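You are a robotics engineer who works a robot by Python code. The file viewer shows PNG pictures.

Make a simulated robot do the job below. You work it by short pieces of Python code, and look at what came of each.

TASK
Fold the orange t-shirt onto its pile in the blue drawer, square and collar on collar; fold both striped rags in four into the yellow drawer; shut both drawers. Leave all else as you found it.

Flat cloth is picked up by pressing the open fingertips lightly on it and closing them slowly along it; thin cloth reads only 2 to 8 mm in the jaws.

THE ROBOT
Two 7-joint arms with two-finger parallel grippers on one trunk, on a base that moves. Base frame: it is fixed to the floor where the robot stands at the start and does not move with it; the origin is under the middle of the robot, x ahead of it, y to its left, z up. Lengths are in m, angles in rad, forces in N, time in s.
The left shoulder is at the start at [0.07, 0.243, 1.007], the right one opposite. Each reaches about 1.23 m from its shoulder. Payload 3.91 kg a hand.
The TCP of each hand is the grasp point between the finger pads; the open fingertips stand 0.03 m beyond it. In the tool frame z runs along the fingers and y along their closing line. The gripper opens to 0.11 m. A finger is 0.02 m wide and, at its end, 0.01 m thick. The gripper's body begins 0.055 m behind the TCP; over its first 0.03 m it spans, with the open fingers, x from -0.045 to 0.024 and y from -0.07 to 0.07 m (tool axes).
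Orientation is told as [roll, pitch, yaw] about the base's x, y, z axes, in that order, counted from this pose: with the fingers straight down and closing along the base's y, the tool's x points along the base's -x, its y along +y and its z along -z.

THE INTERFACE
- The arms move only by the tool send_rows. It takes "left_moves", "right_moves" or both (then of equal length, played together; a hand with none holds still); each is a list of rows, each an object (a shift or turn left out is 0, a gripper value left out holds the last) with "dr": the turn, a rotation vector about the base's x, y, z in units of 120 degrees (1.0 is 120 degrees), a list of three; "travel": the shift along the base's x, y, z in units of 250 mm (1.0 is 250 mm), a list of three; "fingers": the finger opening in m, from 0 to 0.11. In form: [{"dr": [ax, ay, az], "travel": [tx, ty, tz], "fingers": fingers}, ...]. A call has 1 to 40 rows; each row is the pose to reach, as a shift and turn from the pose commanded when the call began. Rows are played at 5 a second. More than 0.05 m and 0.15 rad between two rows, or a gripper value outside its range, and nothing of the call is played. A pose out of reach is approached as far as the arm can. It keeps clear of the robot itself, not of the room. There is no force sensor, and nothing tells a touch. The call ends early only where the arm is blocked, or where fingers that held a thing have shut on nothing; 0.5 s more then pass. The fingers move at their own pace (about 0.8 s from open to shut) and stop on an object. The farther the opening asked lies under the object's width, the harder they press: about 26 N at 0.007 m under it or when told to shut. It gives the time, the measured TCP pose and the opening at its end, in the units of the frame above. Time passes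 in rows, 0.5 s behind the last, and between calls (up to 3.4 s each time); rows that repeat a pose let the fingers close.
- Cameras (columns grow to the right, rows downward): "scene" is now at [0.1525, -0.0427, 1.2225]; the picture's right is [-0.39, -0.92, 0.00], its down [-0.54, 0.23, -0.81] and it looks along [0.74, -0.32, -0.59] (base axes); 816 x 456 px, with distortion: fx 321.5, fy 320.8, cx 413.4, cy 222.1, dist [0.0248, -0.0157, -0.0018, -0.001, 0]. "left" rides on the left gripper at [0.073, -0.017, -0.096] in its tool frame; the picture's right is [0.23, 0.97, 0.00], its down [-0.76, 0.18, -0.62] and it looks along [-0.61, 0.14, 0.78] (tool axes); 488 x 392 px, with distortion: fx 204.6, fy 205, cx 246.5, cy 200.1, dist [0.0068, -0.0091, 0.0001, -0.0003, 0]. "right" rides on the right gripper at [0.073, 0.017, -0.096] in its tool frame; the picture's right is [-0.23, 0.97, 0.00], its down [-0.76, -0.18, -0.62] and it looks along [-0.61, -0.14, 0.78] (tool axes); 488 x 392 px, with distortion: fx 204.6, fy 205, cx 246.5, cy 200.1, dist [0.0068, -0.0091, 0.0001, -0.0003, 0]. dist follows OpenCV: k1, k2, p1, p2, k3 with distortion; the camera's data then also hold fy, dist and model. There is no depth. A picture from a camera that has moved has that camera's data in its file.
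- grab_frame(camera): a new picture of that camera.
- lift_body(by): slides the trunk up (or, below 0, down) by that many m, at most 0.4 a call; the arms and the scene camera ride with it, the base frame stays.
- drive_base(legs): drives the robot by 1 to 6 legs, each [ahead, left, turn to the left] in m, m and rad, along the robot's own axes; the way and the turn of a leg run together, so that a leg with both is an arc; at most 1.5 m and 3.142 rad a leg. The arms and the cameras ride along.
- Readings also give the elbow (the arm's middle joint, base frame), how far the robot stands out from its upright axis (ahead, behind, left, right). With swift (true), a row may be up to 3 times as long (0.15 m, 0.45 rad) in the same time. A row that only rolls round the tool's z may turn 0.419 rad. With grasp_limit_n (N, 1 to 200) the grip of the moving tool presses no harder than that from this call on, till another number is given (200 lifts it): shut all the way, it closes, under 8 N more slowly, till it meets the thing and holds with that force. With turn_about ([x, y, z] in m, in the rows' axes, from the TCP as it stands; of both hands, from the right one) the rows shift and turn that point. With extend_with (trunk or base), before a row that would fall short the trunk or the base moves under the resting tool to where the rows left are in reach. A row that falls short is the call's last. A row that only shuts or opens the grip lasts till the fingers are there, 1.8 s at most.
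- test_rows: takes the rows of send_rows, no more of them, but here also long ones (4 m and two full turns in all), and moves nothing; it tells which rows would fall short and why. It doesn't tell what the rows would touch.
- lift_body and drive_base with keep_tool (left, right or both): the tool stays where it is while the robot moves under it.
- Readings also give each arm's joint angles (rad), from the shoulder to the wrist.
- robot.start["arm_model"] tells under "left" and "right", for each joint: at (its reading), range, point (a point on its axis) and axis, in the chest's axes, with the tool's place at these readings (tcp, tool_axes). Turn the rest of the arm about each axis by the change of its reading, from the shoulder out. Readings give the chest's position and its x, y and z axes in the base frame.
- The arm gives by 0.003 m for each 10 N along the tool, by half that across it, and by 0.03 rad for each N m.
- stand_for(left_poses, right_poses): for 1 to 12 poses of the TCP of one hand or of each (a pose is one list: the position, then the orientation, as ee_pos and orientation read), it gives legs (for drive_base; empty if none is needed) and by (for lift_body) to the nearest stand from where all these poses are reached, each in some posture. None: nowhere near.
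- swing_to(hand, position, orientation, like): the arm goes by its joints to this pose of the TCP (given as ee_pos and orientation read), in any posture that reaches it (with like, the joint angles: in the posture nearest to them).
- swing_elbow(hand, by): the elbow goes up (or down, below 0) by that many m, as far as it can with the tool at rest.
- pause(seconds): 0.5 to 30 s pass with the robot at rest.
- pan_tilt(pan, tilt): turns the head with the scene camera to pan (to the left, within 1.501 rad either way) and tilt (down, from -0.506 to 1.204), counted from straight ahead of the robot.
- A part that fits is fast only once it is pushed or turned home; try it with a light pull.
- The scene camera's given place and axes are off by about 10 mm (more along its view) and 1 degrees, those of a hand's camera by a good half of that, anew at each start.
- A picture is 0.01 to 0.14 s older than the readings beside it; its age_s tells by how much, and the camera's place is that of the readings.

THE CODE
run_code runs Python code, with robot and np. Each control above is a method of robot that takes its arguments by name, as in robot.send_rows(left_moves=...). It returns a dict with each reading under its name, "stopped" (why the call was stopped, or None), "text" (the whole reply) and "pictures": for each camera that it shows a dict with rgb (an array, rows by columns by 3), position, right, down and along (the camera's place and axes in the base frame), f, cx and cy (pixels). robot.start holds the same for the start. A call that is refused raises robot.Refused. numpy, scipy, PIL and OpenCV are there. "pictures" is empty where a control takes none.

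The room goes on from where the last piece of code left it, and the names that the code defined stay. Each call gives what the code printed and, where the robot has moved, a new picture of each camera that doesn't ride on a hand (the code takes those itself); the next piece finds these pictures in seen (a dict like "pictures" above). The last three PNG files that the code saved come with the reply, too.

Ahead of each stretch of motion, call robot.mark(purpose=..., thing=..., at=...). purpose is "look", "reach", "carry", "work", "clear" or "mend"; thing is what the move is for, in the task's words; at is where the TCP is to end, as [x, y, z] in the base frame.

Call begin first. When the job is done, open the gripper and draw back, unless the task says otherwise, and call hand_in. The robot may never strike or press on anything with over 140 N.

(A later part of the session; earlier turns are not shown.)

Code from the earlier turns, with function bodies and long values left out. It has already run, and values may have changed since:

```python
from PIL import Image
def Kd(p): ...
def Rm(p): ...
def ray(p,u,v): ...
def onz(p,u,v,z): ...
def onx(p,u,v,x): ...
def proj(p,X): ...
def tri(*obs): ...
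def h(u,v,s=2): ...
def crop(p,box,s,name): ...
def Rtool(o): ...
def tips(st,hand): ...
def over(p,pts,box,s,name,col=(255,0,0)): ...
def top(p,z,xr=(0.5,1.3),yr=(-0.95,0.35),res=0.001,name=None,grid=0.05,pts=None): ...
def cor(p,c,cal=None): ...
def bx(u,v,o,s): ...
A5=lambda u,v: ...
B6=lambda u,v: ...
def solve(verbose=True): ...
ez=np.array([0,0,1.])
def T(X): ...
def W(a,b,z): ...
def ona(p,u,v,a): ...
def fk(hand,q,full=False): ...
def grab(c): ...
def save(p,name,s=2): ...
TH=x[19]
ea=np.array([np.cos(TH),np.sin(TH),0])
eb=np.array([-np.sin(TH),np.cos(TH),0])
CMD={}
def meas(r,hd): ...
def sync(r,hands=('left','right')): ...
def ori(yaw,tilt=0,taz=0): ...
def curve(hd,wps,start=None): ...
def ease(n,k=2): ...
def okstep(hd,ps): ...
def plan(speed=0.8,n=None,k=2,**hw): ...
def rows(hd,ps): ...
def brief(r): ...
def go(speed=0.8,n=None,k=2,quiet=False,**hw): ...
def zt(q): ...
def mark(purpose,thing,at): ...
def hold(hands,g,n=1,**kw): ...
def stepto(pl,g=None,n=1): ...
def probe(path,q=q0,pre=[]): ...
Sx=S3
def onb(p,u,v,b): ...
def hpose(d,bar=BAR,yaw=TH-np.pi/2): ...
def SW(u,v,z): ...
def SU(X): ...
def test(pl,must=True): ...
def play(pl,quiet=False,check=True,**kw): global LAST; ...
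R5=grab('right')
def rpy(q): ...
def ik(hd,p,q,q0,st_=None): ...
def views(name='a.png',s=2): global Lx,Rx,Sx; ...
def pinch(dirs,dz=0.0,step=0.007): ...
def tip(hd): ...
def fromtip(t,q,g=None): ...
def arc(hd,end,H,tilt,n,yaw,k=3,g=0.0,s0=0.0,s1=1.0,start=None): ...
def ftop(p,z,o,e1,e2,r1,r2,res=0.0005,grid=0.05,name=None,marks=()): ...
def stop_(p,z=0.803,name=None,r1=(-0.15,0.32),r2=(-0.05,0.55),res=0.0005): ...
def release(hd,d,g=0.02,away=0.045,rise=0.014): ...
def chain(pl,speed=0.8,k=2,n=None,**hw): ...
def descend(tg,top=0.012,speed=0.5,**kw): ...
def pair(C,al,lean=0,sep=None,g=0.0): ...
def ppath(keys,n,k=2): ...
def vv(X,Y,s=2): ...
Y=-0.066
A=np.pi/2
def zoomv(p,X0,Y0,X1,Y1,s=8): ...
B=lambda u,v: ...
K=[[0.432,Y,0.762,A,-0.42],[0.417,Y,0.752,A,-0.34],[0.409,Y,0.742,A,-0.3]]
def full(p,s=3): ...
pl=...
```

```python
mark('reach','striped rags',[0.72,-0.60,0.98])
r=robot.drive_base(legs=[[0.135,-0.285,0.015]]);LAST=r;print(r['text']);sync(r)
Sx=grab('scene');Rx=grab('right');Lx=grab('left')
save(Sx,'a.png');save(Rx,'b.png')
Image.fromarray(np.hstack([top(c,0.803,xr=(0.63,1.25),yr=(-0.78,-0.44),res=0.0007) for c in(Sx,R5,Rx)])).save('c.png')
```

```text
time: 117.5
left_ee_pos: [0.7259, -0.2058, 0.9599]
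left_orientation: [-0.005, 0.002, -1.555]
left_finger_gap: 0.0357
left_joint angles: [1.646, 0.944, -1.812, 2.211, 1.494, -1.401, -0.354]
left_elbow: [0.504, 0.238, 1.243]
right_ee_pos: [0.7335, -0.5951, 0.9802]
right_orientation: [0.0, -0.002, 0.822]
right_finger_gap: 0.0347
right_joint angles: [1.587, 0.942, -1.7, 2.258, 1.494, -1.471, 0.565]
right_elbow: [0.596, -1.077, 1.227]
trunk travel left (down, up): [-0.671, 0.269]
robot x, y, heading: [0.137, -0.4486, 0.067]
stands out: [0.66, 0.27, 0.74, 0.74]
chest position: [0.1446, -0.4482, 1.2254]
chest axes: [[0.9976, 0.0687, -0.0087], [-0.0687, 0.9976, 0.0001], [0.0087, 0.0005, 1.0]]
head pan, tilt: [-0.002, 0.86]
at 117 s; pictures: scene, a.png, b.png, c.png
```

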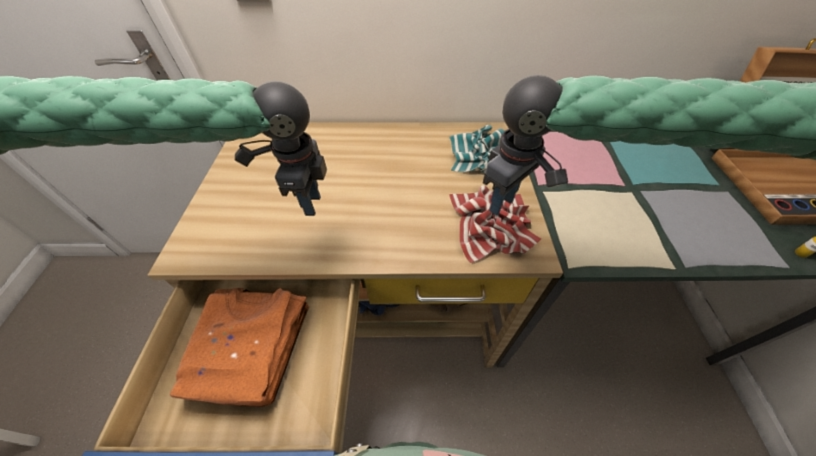

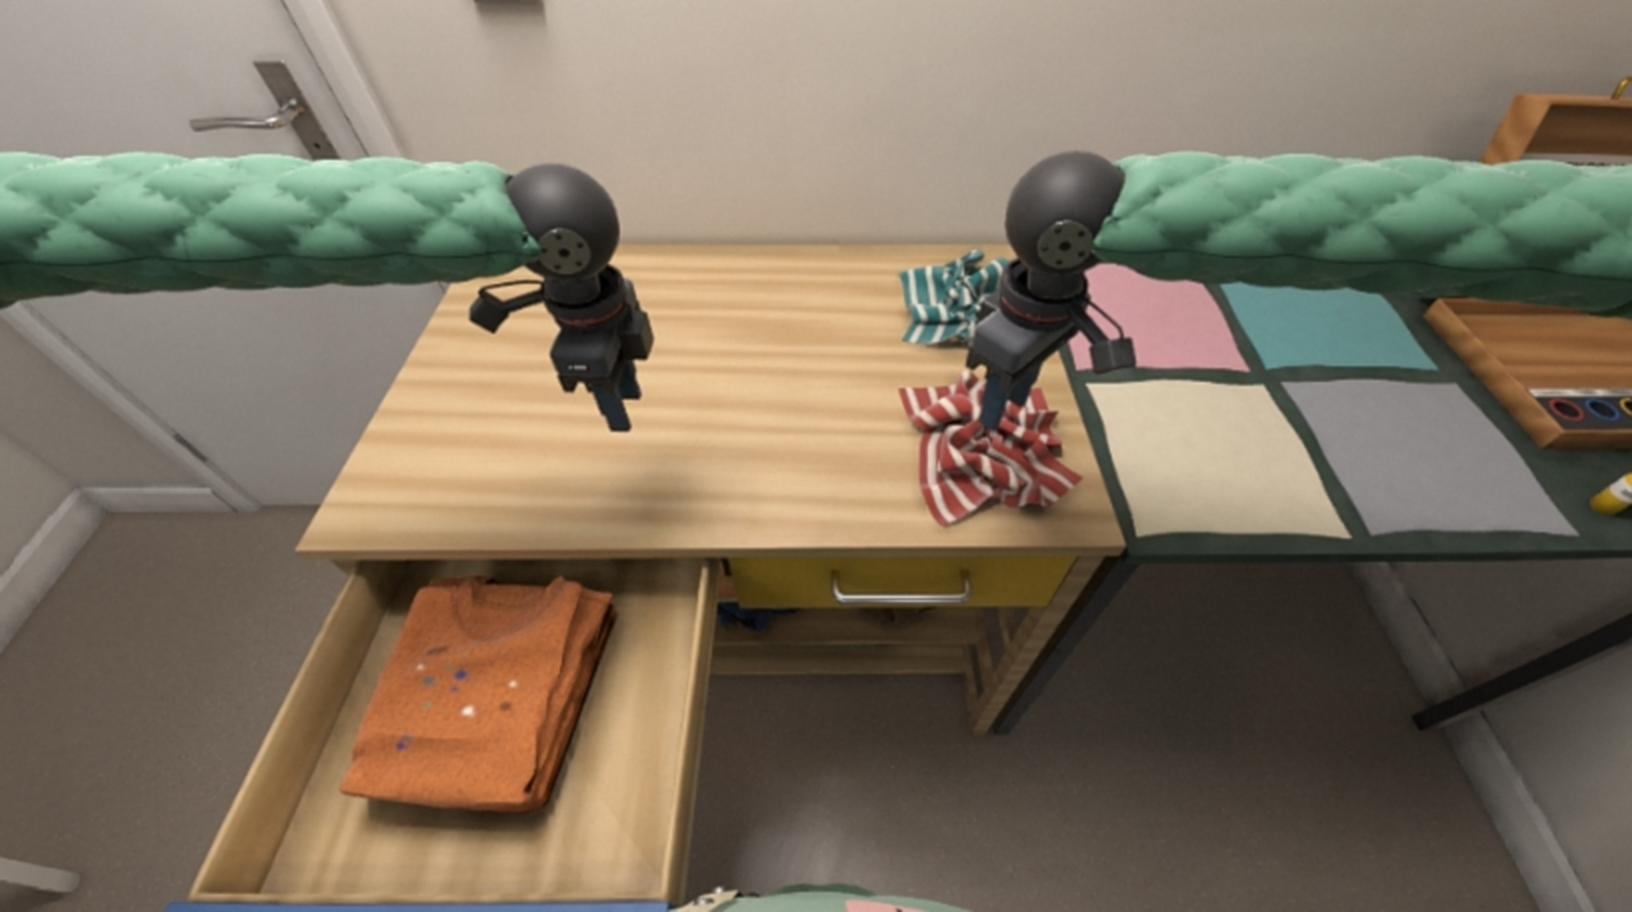

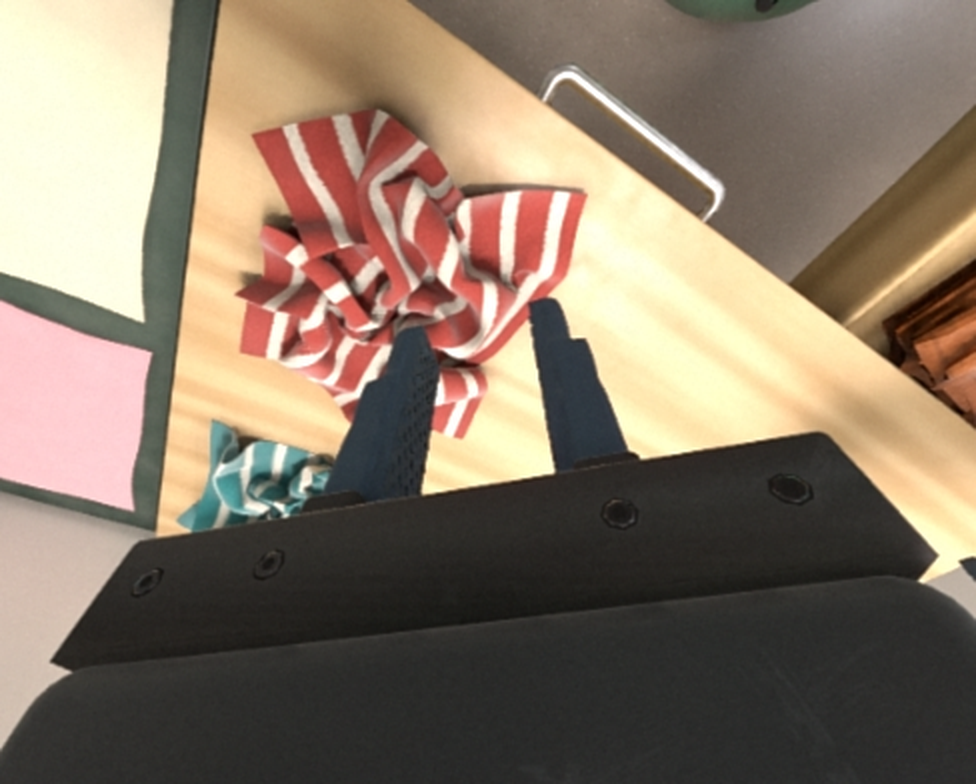

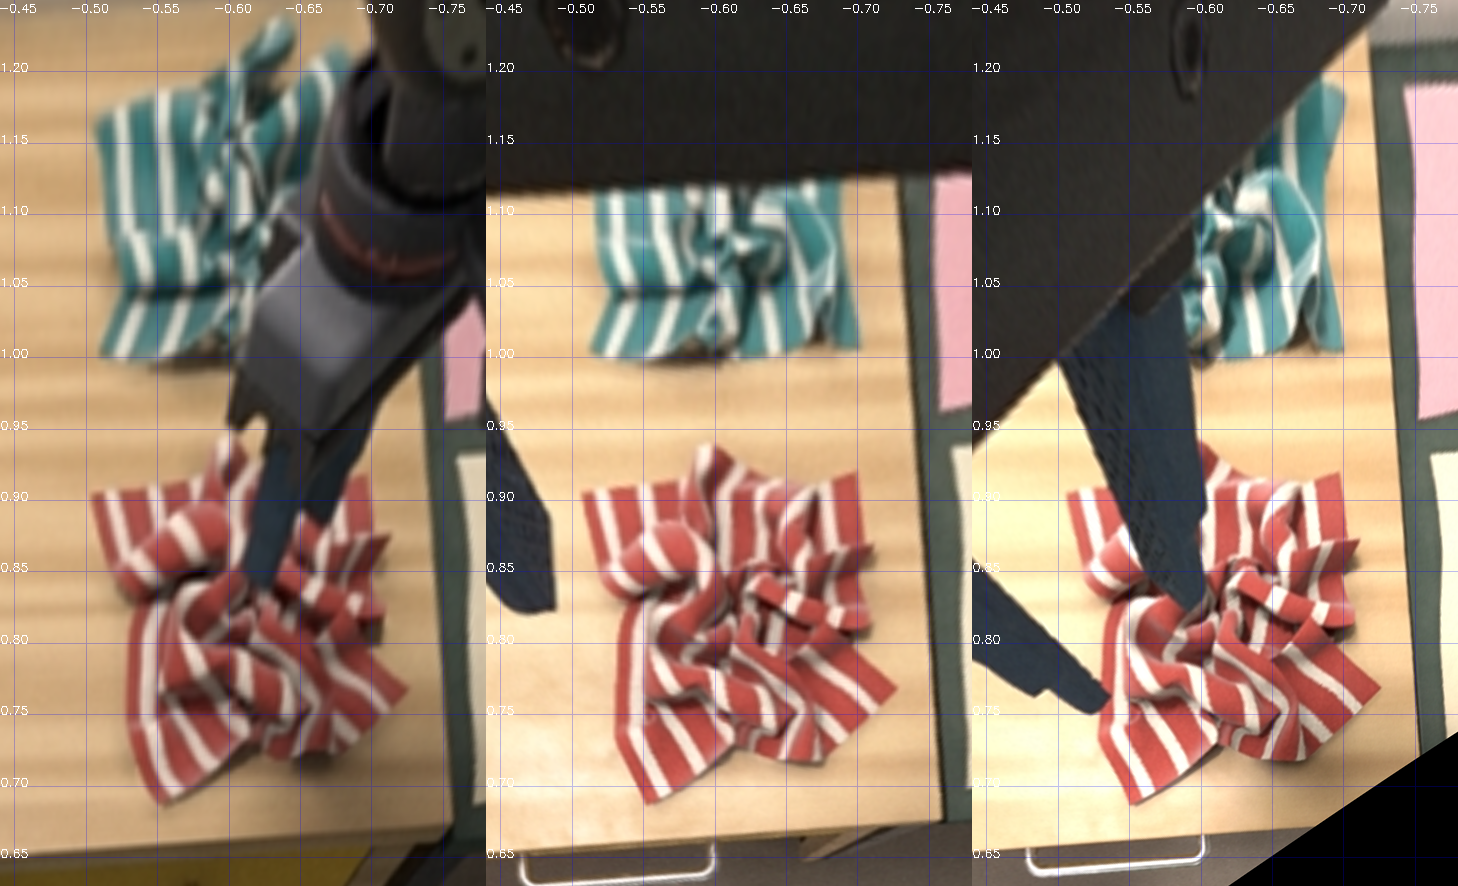

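```python
BARY=W(0.600,-0.557,0.719);yY=TH+np.pi/2
def ypose(d):
    q=ori(yY,np.radians(np.interp(d,[0.04,0.26],[60,10])),TH);return (BARY-ea*d-zt(q)*.015,q,0.0)
qh=ypose(0)[1];pre=BARY-zt(qh)*0.065
pl=plan(right=[(W(0.56,-0.60,0.93),ori(1.25,np.radians(28),TH),0.036),(pre+np.array([-0.012,0,0.05]),ori(yY,np.radians(54),TH),0.036),(pre,qh,0.036)])
test({'right':pl['right']+[ypose(d) for d in np.arange(0,0.271,0.027)]})
mark('reach','yellow drawer',ypose(0)[0])
play(pl)
Rx=grab('right');over(Rx,[BARY+eb*t for t in np.linspace(-.08,.08,9)],(0,0,488,392),2,'a.png');
```

```text
25 rows: right hand would fall short: row 5, 6, 7, 8, 9, 10, 11, 12, 13, 14, 15, 16, 17, 18, 19, 20, 21, 22, 23, 24, 25 (row 5: joint 4 at its end (1 is at the shoulder); short by 0.023 m and 0.105 rad; the last pose is in reach with the trunk moved by 0.05 m; with extend_with the robot looks for a place from which the rows are in reach)
Traceback (most recent call last):
  File "code45", line 7, in <module>
    test({'right':pl['right']+[ypose(d) for d in np.arange(0,0.271,0.027)]})
    ~~~~^^^^^^^^^^^^^^^^^^^^^^^^^^^^^^^^^^^^^^^^^^^^^^^^^^^^^^^^^^^^^^^^^^^^
  File "code17", line 9, in test
    if must and not ok: raise RuntimeError('test failed')
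                        ^^^^^^^^^^^^^^^^^^^^^^^^^^^^^^^^^
RuntimeError: test failed
at 117 s; pictures: scene
```

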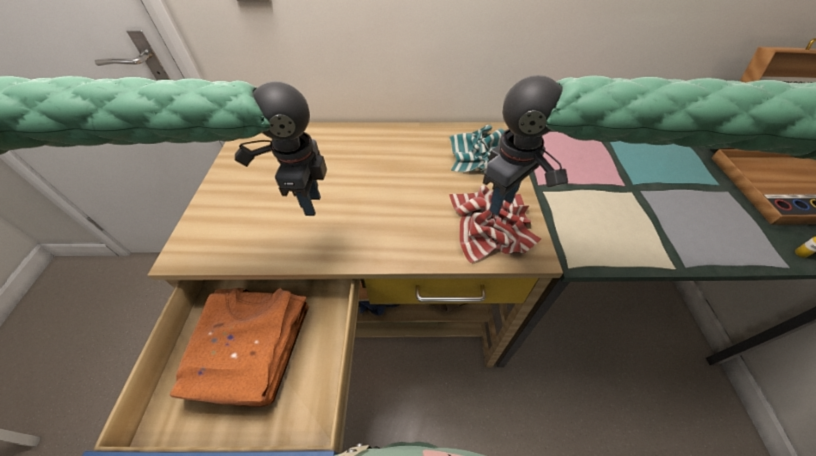

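```python
mark('reach','yellow drawer',ypose(0)[0])
r=robot.lift_body(by=0.08,keep_tool='both');LAST=r;sync(r);print(r['text'][-330:])
pl=plan(right=[(W(0.575,-0.575,0.885),ori(1.3,np.radians(22),TH),0.036),(pre+np.array([-0.010,0,0.04]),ori(yY,np.radians(52),TH),0.036),(pre,qh,0.036)])
test({'right':pl['right']+[ypose(d) for d in np.arange(0,0.271,0.027)]})
play(pl)
Rx=grab('right');over(Rx,[BARY+eb*t for t in np.linspace(-.08,.08,9)],(0,0,488,392),2,'a.png');
```

```text
71]
right_elbow: [0.6, -1.071, 1.269]
trunk travel left (down, up): [-0.751, 0.189]
robot x, y, heading: [0.1369, -0.4485, 0.067]
stands out: [0.66, 0.27, 0.74, 0.74]
chest position: [0.1453, -0.4478, 1.3059]
chest axes: [[0.9976, 0.0689, -0.0088], [-0.0689, 0.9976, -0.0001], [0.0088, 0.0007, 1.0]]
head pan, tilt: [-0.002, 0.86]
25 rows: every row is in reach
14 rows: every row is in reach
t 123.2 stopped: None
left [ 0.726  -0.2046  0.9597] T [ 0.7097 -0.2555  0.9597] err mm [-0.2  0.7  0.2] rot 0.002 gap 0.0357 q [1.548, 0.922, -1.869, 2.171, 1.372, -1.319, -0.346] elb [0.513, 0.231, 1.287]
right [ 0.5819 -0.5182  0.7521] T [ 0.5438 -0.5581  0.7521] err mm [ 0.1 -1.1  0.6] rot 0.004 gap 0.0347 q [0.949, 0.644, -2.171, 2.246, -0.443, -1.731, 0.445] elb [0.595, -0.961, 1.027]
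at 123 s; pictures: scene, a.png
```

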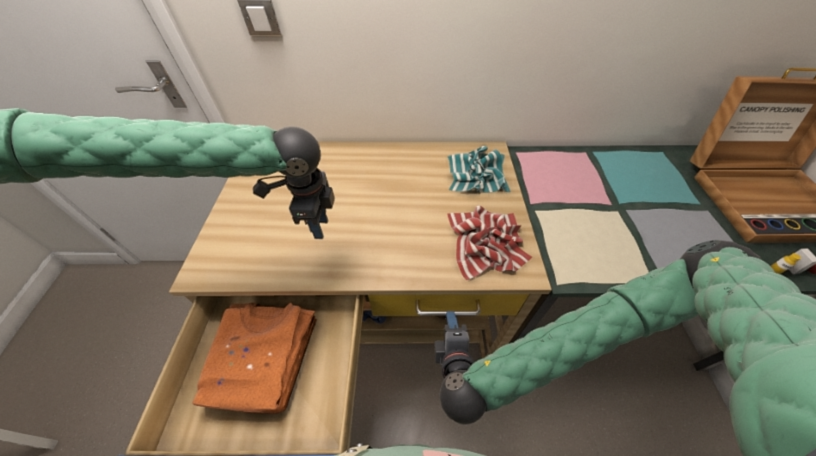

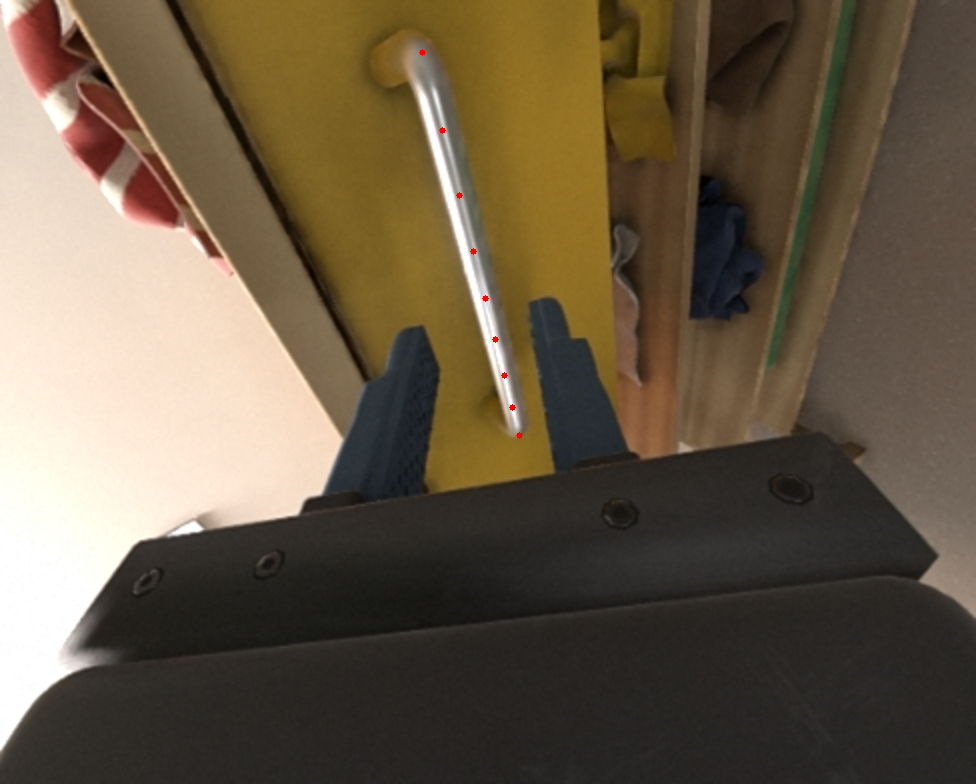

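```python
S_rag=grab('scene')
r=play(stepto(plan(speed=0.5,right=[(ypose(0)[0],qh,0.036)]),0.0,1))
if r['right_finger_gap']>0.008:
    mark('work','yellow drawer',ypose(0.27)[0])
    play({'right':[ypose(d) for d in 0.27*ease(15,3)]})
    Rx=grab('right');Sx=grab('scene');save(Rx,'a.png');save(Sx,'b.png')
top(S_rag,0.803,xr=(0.63,1.25),yr=(-0.78,-0.44),res=0.0005,name='c.png');
```

```text
5 rows: every row is in reach
t 125.1 stopped: None
left [ 0.726  -0.2048  0.96  ] T [ 0.7097 -0.2557  0.96  ] err mm [-0.2  0.5  0.5] rot 0.0 gap 0.0357 q [1.548, 0.922, -1.869, 2.171, 1.372, -1.319, -0.346] elb [0.513, 0.231, 1.287]
right [ 0.6245 -0.5158  0.7261] T [ 0.5864 -0.5587  0.7261] err mm [-0.5 -1.7 -0.4] rot 0.005 gap 0.0119 q [0.915, 0.667, -2.084, 2.157, -0.433, -1.614, 0.417] elb [0.582, -0.97, 1.02]
15 rows: every row is in reach
t 128.5 stopped: None
left [ 0.7261 -0.2047  0.9597] T [ 0.7098 -0.2556  0.9597] err mm [-0.1  0.6  0.2] rot 0.0 gap 0.0357 q [1.548, 0.922, -1.869, 2.171, 1.372, -1.319, -0.346] elb [0.513, 0.231, 1.287]
right [ 0.3701 -0.5336  0.7373] T [ 0.3314 -0.5585  0.7373] err mm [ 4.1 -1.2  3.5] rot 0.02 gap 0.0119 q [0.764, 0.703, -2.058, 2.454, 0.22, -1.609, 0.375] elb [0.53, -0.99, 0.981]
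at 129 s; pictures: scene, a.png, b.png, c.png
```

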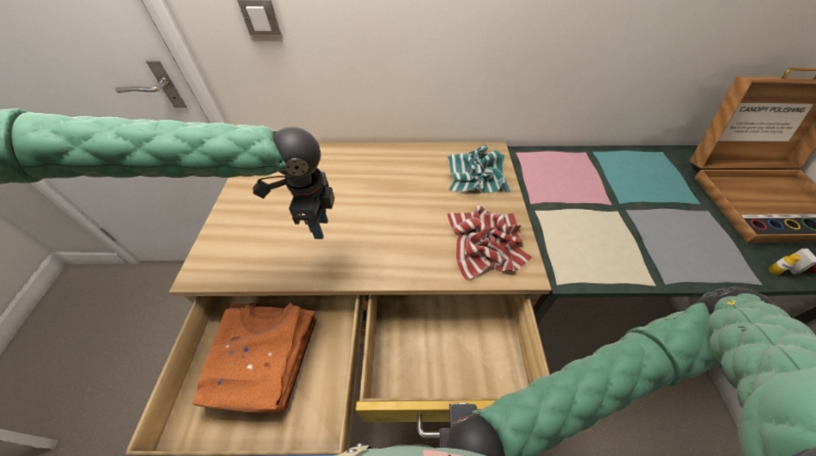

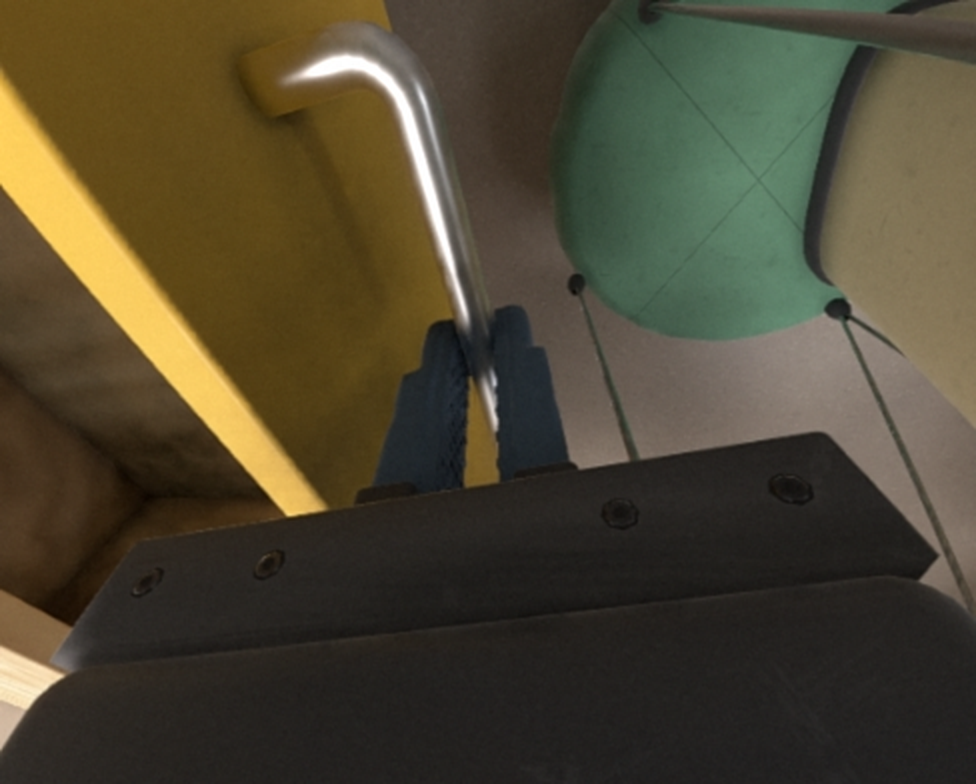

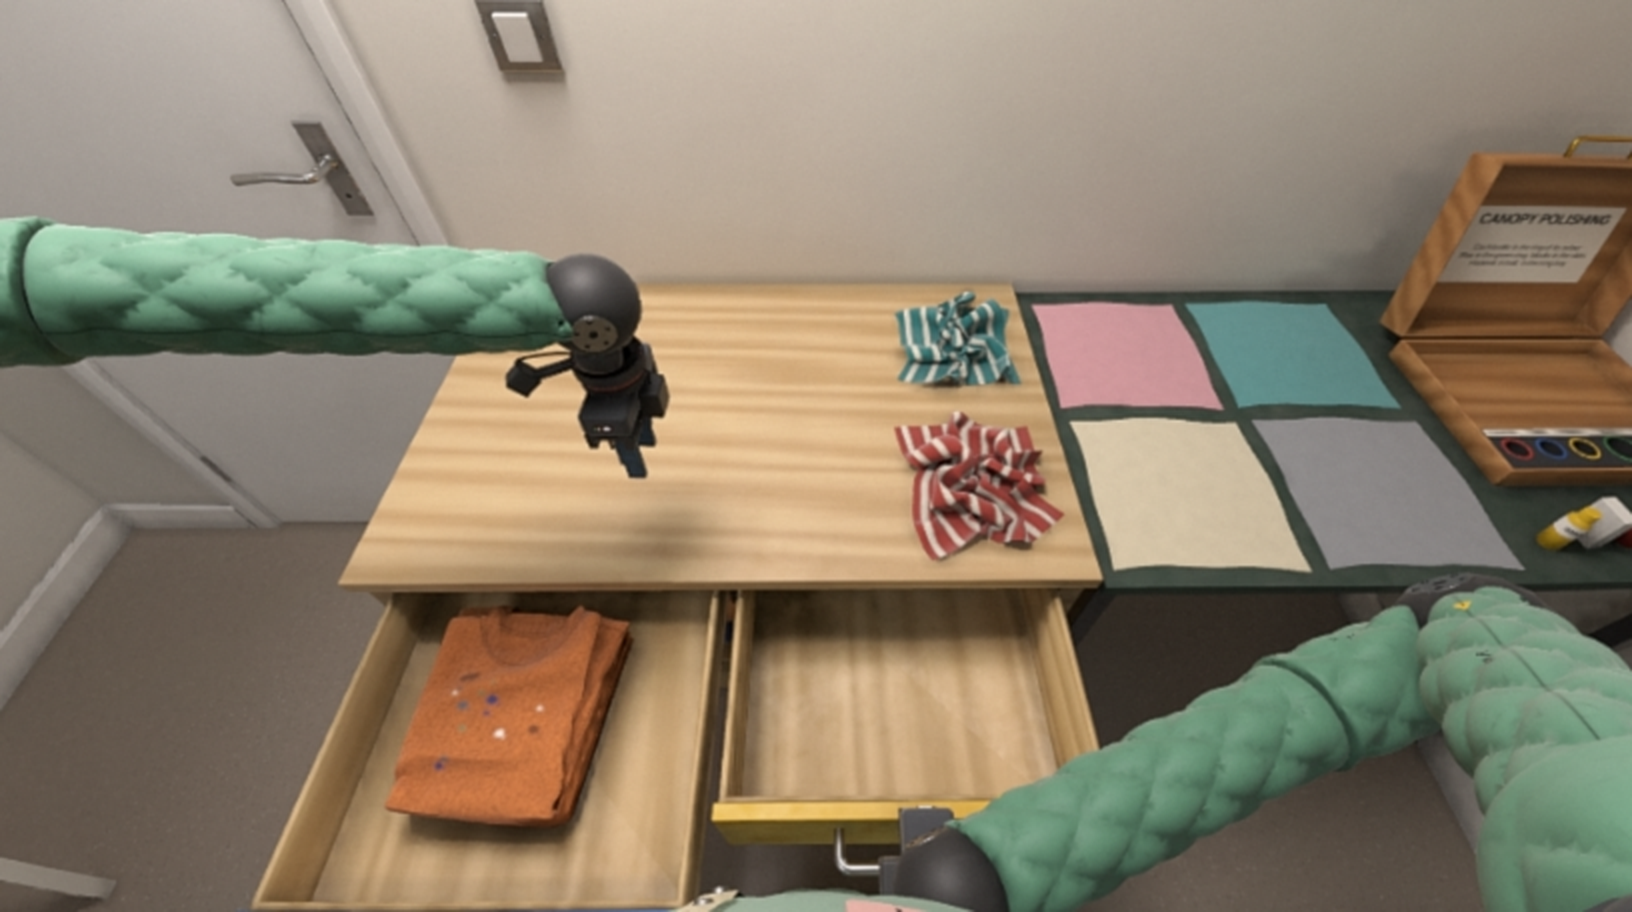

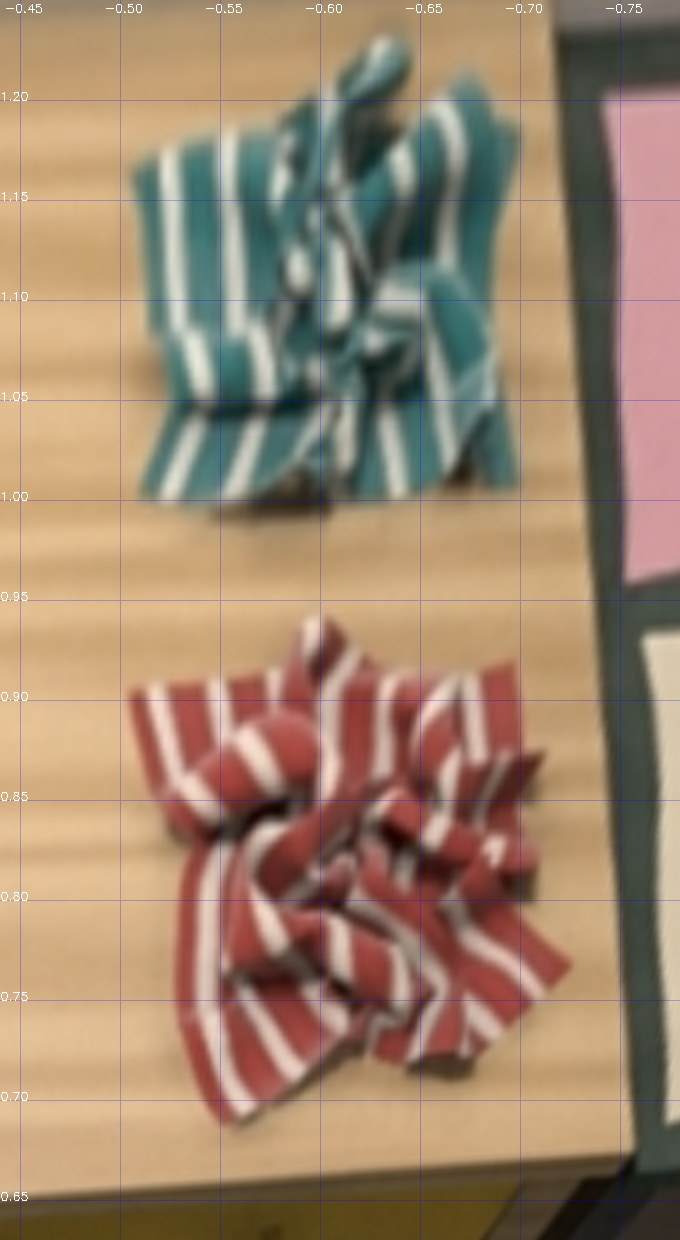

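```python
def ypose(d):
    q=ori(yY,np.radians(np.interp(d,[0.04,0.27,0.305],[60,10,-1])),TH);return (BARY-ea*d-zt(q)*.015,q,0.0)
DY=0.305
p,q,_=ypose(DY)
pl={'right':[ypose(d) for d in (0.277,0.288,0.298,DY)]+[(p+ea*.002,q,0.03)]*2}
pl=chain(pl,right=[(p+ea*.002+ez*0.045,ori(yY,np.radians(-9),TH),0.03),(p+ea*.025+ez*0.09,ori(yY,np.radians(-18),TH),0.03),(W(0.46,-0.60,0.87),ori(yY,np.radians(-10),TH),0.032),(W(0.60,-0.70,0.92),ori(yY-0.2),0.032)])
test(pl)
mark('work','yellow drawer',p)
play({'right':pl['right'][:6]})
mark('reach','red striped rag',[0.77,-0.70,0.83])
play({'right':pl['right'][6:]})
Rx=grab('right');Sx=grab('scene');save(Rx,'a.png')
Image.fromarray(np.hstack([top(c,0.802,xr=(0.65,0.95),yr=(-0.76,-0.48),res=0.0004) for c in(S_rag,Rx)])).save('c.png')
```

```text
19 rows: right hand would fall short: row 9, 10, 11 (row 9: joint 4 at its end (1 is at the shoulder); short by 0.021 m and 0.052 rad; another posture of the arm reaches the last pose; with extend_with the robot looks for a place from which the rows are in reach)
Traceback (most recent call last):
  File "code48", line 8, in <module>
    test(pl)
    ~~~~^^^^
  File "code17", line 9, in test
    if must and not ok: raise RuntimeError('test failed')
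                        ^^^^^^^^^^^^^^^^^^^^^^^^^^^^^^^^^
RuntimeError: test failed
at 129 s; pictures: scene
```

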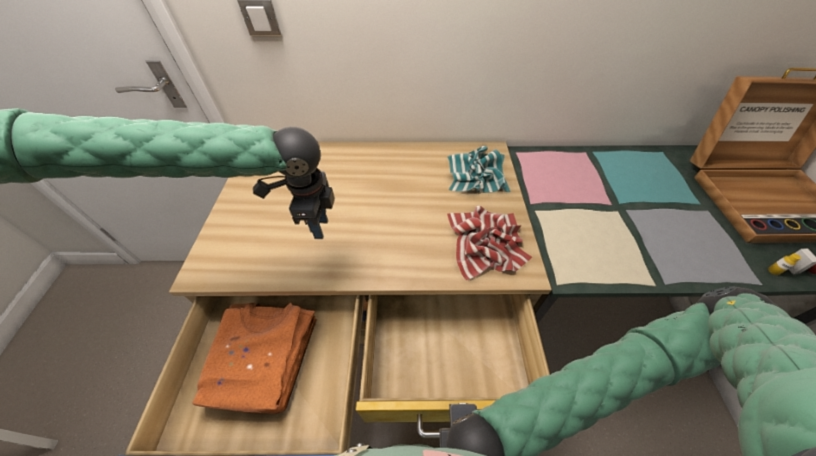

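```python
pl={'right':[ypose(d) for d in (0.277,0.288,0.298,DY)]+[(p+ea*.002,q,0.03)]*2}
pl=chain(pl,right=[(p+ea*.002+ez*0.04+eb*.025,ori(yY,np.radians(-9),TH),0.03),(p+ea*.022+ez*0.082+eb*.05,ori(yY,np.radians(-20),TH),0.03),(W(0.43,-0.53,0.85),ori(yY,np.radians(-16),TH),0.032),(W(0.62,-0.66,0.92),ori(yY-0.1),0.032)])
test(pl)
mark('work','yellow drawer',p)
play({'right':pl['right'][:6]})
mark('reach','red striped rag',[0.77,-0.70,0.83])
play({'right':pl['right'][6:]})
Rx=grab('right');Sx=grab('scene');save(Rx,'a.png')
Image.fromarray(np.hstack([top(c,0.802,xr=(0.65,0.95),yr=(-0.76,-0.48),res=0.0004) for c in(S_rag,Rx)])).save('c.png')
```

```text
20 rows: every row is in reach
6 rows: every row is in reach
t 130.1 stopped: None
left [ 0.7261 -0.2047  0.9598] T [ 0.7098 -0.2556  0.9598] err mm [-0.1  0.6  0.3] rot 0.002 gap 0.0357 q [1.546, 0.92, -1.869, 2.168, 1.374, -1.319, -0.347] elb [0.513, 0.231, 1.287]
right [ 0.3357 -0.5361  0.7344] T [ 0.2969 -0.5585  0.7344] err mm [-0.2 -1.5  0.4] rot 0.003 gap 0.0299 q [0.744, 0.723, -2.023, 2.452, 0.417, -1.525, 0.349] elb [0.52, -0.998, 0.98]
14 rows: every row is in reach
t 133.9 stopped: None
left [ 0.726  -0.2056  0.96  ] T [ 0.7096 -0.2565  0.96  ] err mm [-0.2 -0.3  0.5] rot 0.0 gap 0.0357 q [1.548, 0.922, -1.869, 2.173, 1.372, -1.319, -0.346] elb [0.513, 0.231, 1.287]
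right [ 0.6652 -0.6157  0.9201] T [ 0.62   -0.6612  0.9201] err mm [ 0.  -1.2  0.1] rot 0.005 gap 0.033 q [1.175, 1.002, -1.587, 2.33, 1.164, -1.47, -0.119] elb [0.547, -1.1, 1.181]
at 134 s; pictures: scene, a.png, c.png
```

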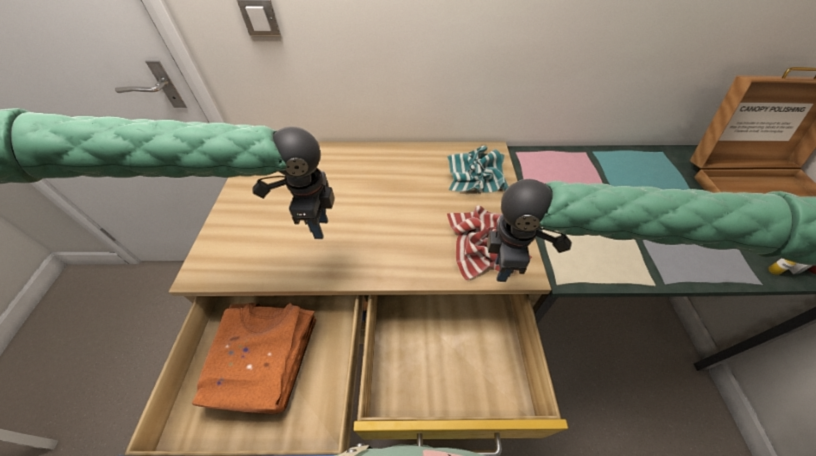

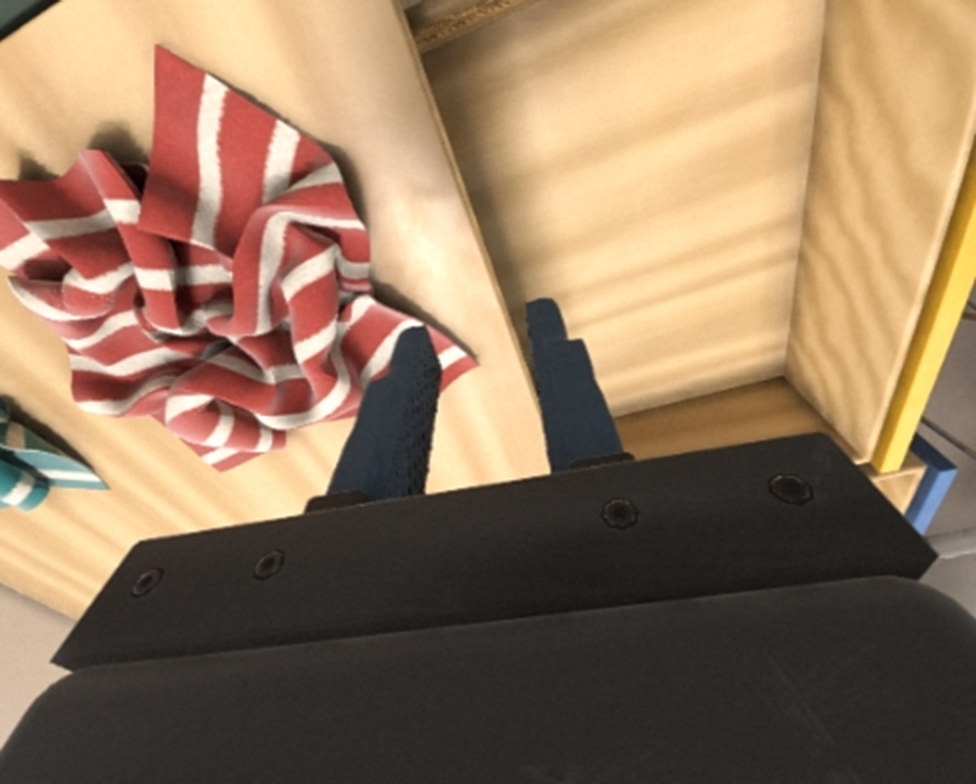

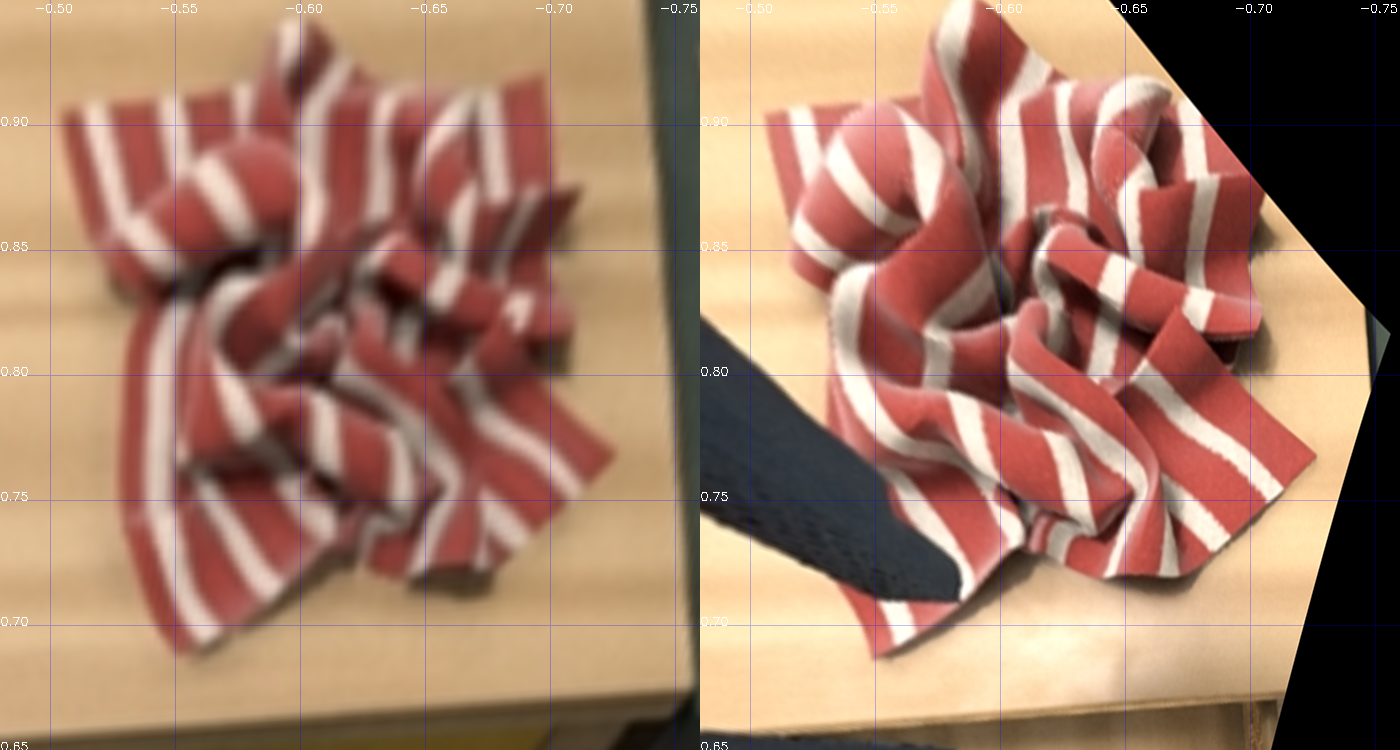

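```python
def dirv(deg): a=np.radians(deg);return np.array([np.cos(a),np.sin(a),0])
dL,dR=dirv(25),dirv(45)
aL=np.array([0.6868,-0.551,0.8283])+0.022*dL+0.012*dirv(25-90);aR=np.array([0.768,-0.726,0.8283])+0.022*dR+0.012*dirv(45+90)
qL=ori(np.radians(25-90));qR=ori(np.radians(45+90));g=0.032
mark('reach','red striped rag',aL)
r=descend({'left':(aL,qL,g),'right':(aR,qR,g)},speed=0.7,left=[(aL+[0,0.10,0.09],qL,g),(aL+[0,0.005,0.05],qL,g)],right=[(aR+[-0.02,0.01,0.08],ori(2.15),g),(aR+[0,0,0.04],qR,g)])
views('a.png')
```

```text
16 rows: every row is in reach
t 137.7 stopped: None
left [ 0.7112 -0.5542  0.8316] T [ 0.6702 -0.6031  0.8316] err mm [-0.6 -1.6  3.3] rot 0.007 gap 0.0326 q [1.318, 0.244, -1.854, 1.857, 1.22, -1.323, 0.485] elb [0.693, -0.071, 1.163]
right [ 0.7746 -0.7032  0.8313] T [ 0.7229 -0.7563  0.8313] err mm [-0.5 -1.2  3. ] rot 0.005 gap 0.0303 q [1.173, 1.042, -1.665, 2.03, 1.176, -1.272, -1.232] elb [0.53, -1.114, 1.185]
at 138 s; pictures: scene, a.png
```

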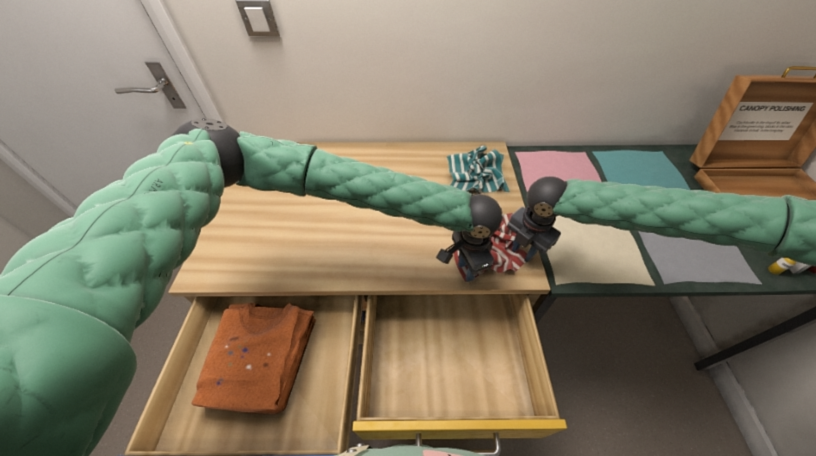

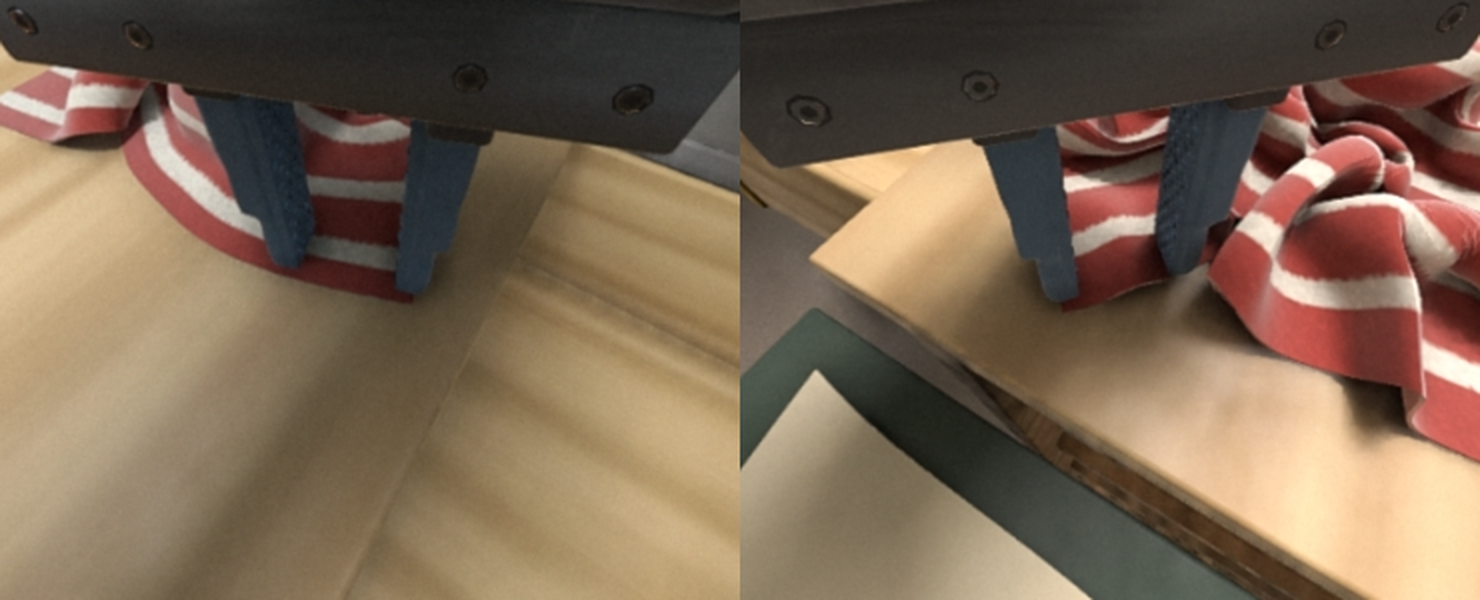

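```python
mark('work','red striped rag',[0.75,-0.34,1.16])
r=pinch({'left':dL,'right':dR},dz=0.0005,step=0.006);views('a.png')
assert r['left_finger_gap']>0.0008 and r['right_finger_gap']>0.0008
qL=ori(TH-np.pi/2);qR=ori(TH+np.pi/2)
BC=-0.50
r=go(speed=0.6,k=3,left=[(tip('left')+[0.01,0.03,0.13],ori(-1.25)),(W(0.74,BC+0.115,1.17),qL)],right=[(tip('right')+[0,0.005,0.13],ori(2.15)),(W(0.74,BC-0.115,1.17),qR)])
views('b.png');crop(Sx,(290,40,560,300),5,'c.png')
```

```text
6 rows: every row is in reach
t 139.3 stopped: None
left [ 0.7231 -0.5488  0.8316] T [ 0.6825 -0.5986  0.8316] err mm [-0.9 -1.9  2.8] rot 0.006 gap 0.0027 q [1.318, 0.253, -1.847, 1.84, 1.232, -1.321, 0.461] elb [0.692, -0.066, 1.163]
right [ 0.7842 -0.6942  0.8313] T [ 0.7331 -0.748   0.8313] err mm [-0.4 -1.8  2.5] rot 0.005 gap 0.0031 q [1.176, 1.018, -1.66, 2.009, 1.187, -1.281, -1.234] elb [0.54, -1.106, 1.1819]
17 rows: every row is in reach
t 143.1 stopped: None
left [ 0.7652 -0.3317  1.1705] T [ 0.7398 -0.385   1.1705] err mm [-0.2 -0.   0.5] rot 0.003 gap 0.0027 q [1.714, 0.693, -1.607, 2.1, 1.684, -1.56, -0.164] elb [0.599, 0.145, 1.367]
right [ 0.7813 -0.5626  1.1705] T [ 0.7395 -0.6165  1.1705] err mm [-0.4 -1.5  0.5] rot 0.005 gap 0.0031 q [1.55, 0.848, -1.417, 2.142, 1.625, -1.695, -0.274] elb [0.631, -1.04, 1.303]
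at 143 s; pictures: scene, a.png, b.png, c.png
```

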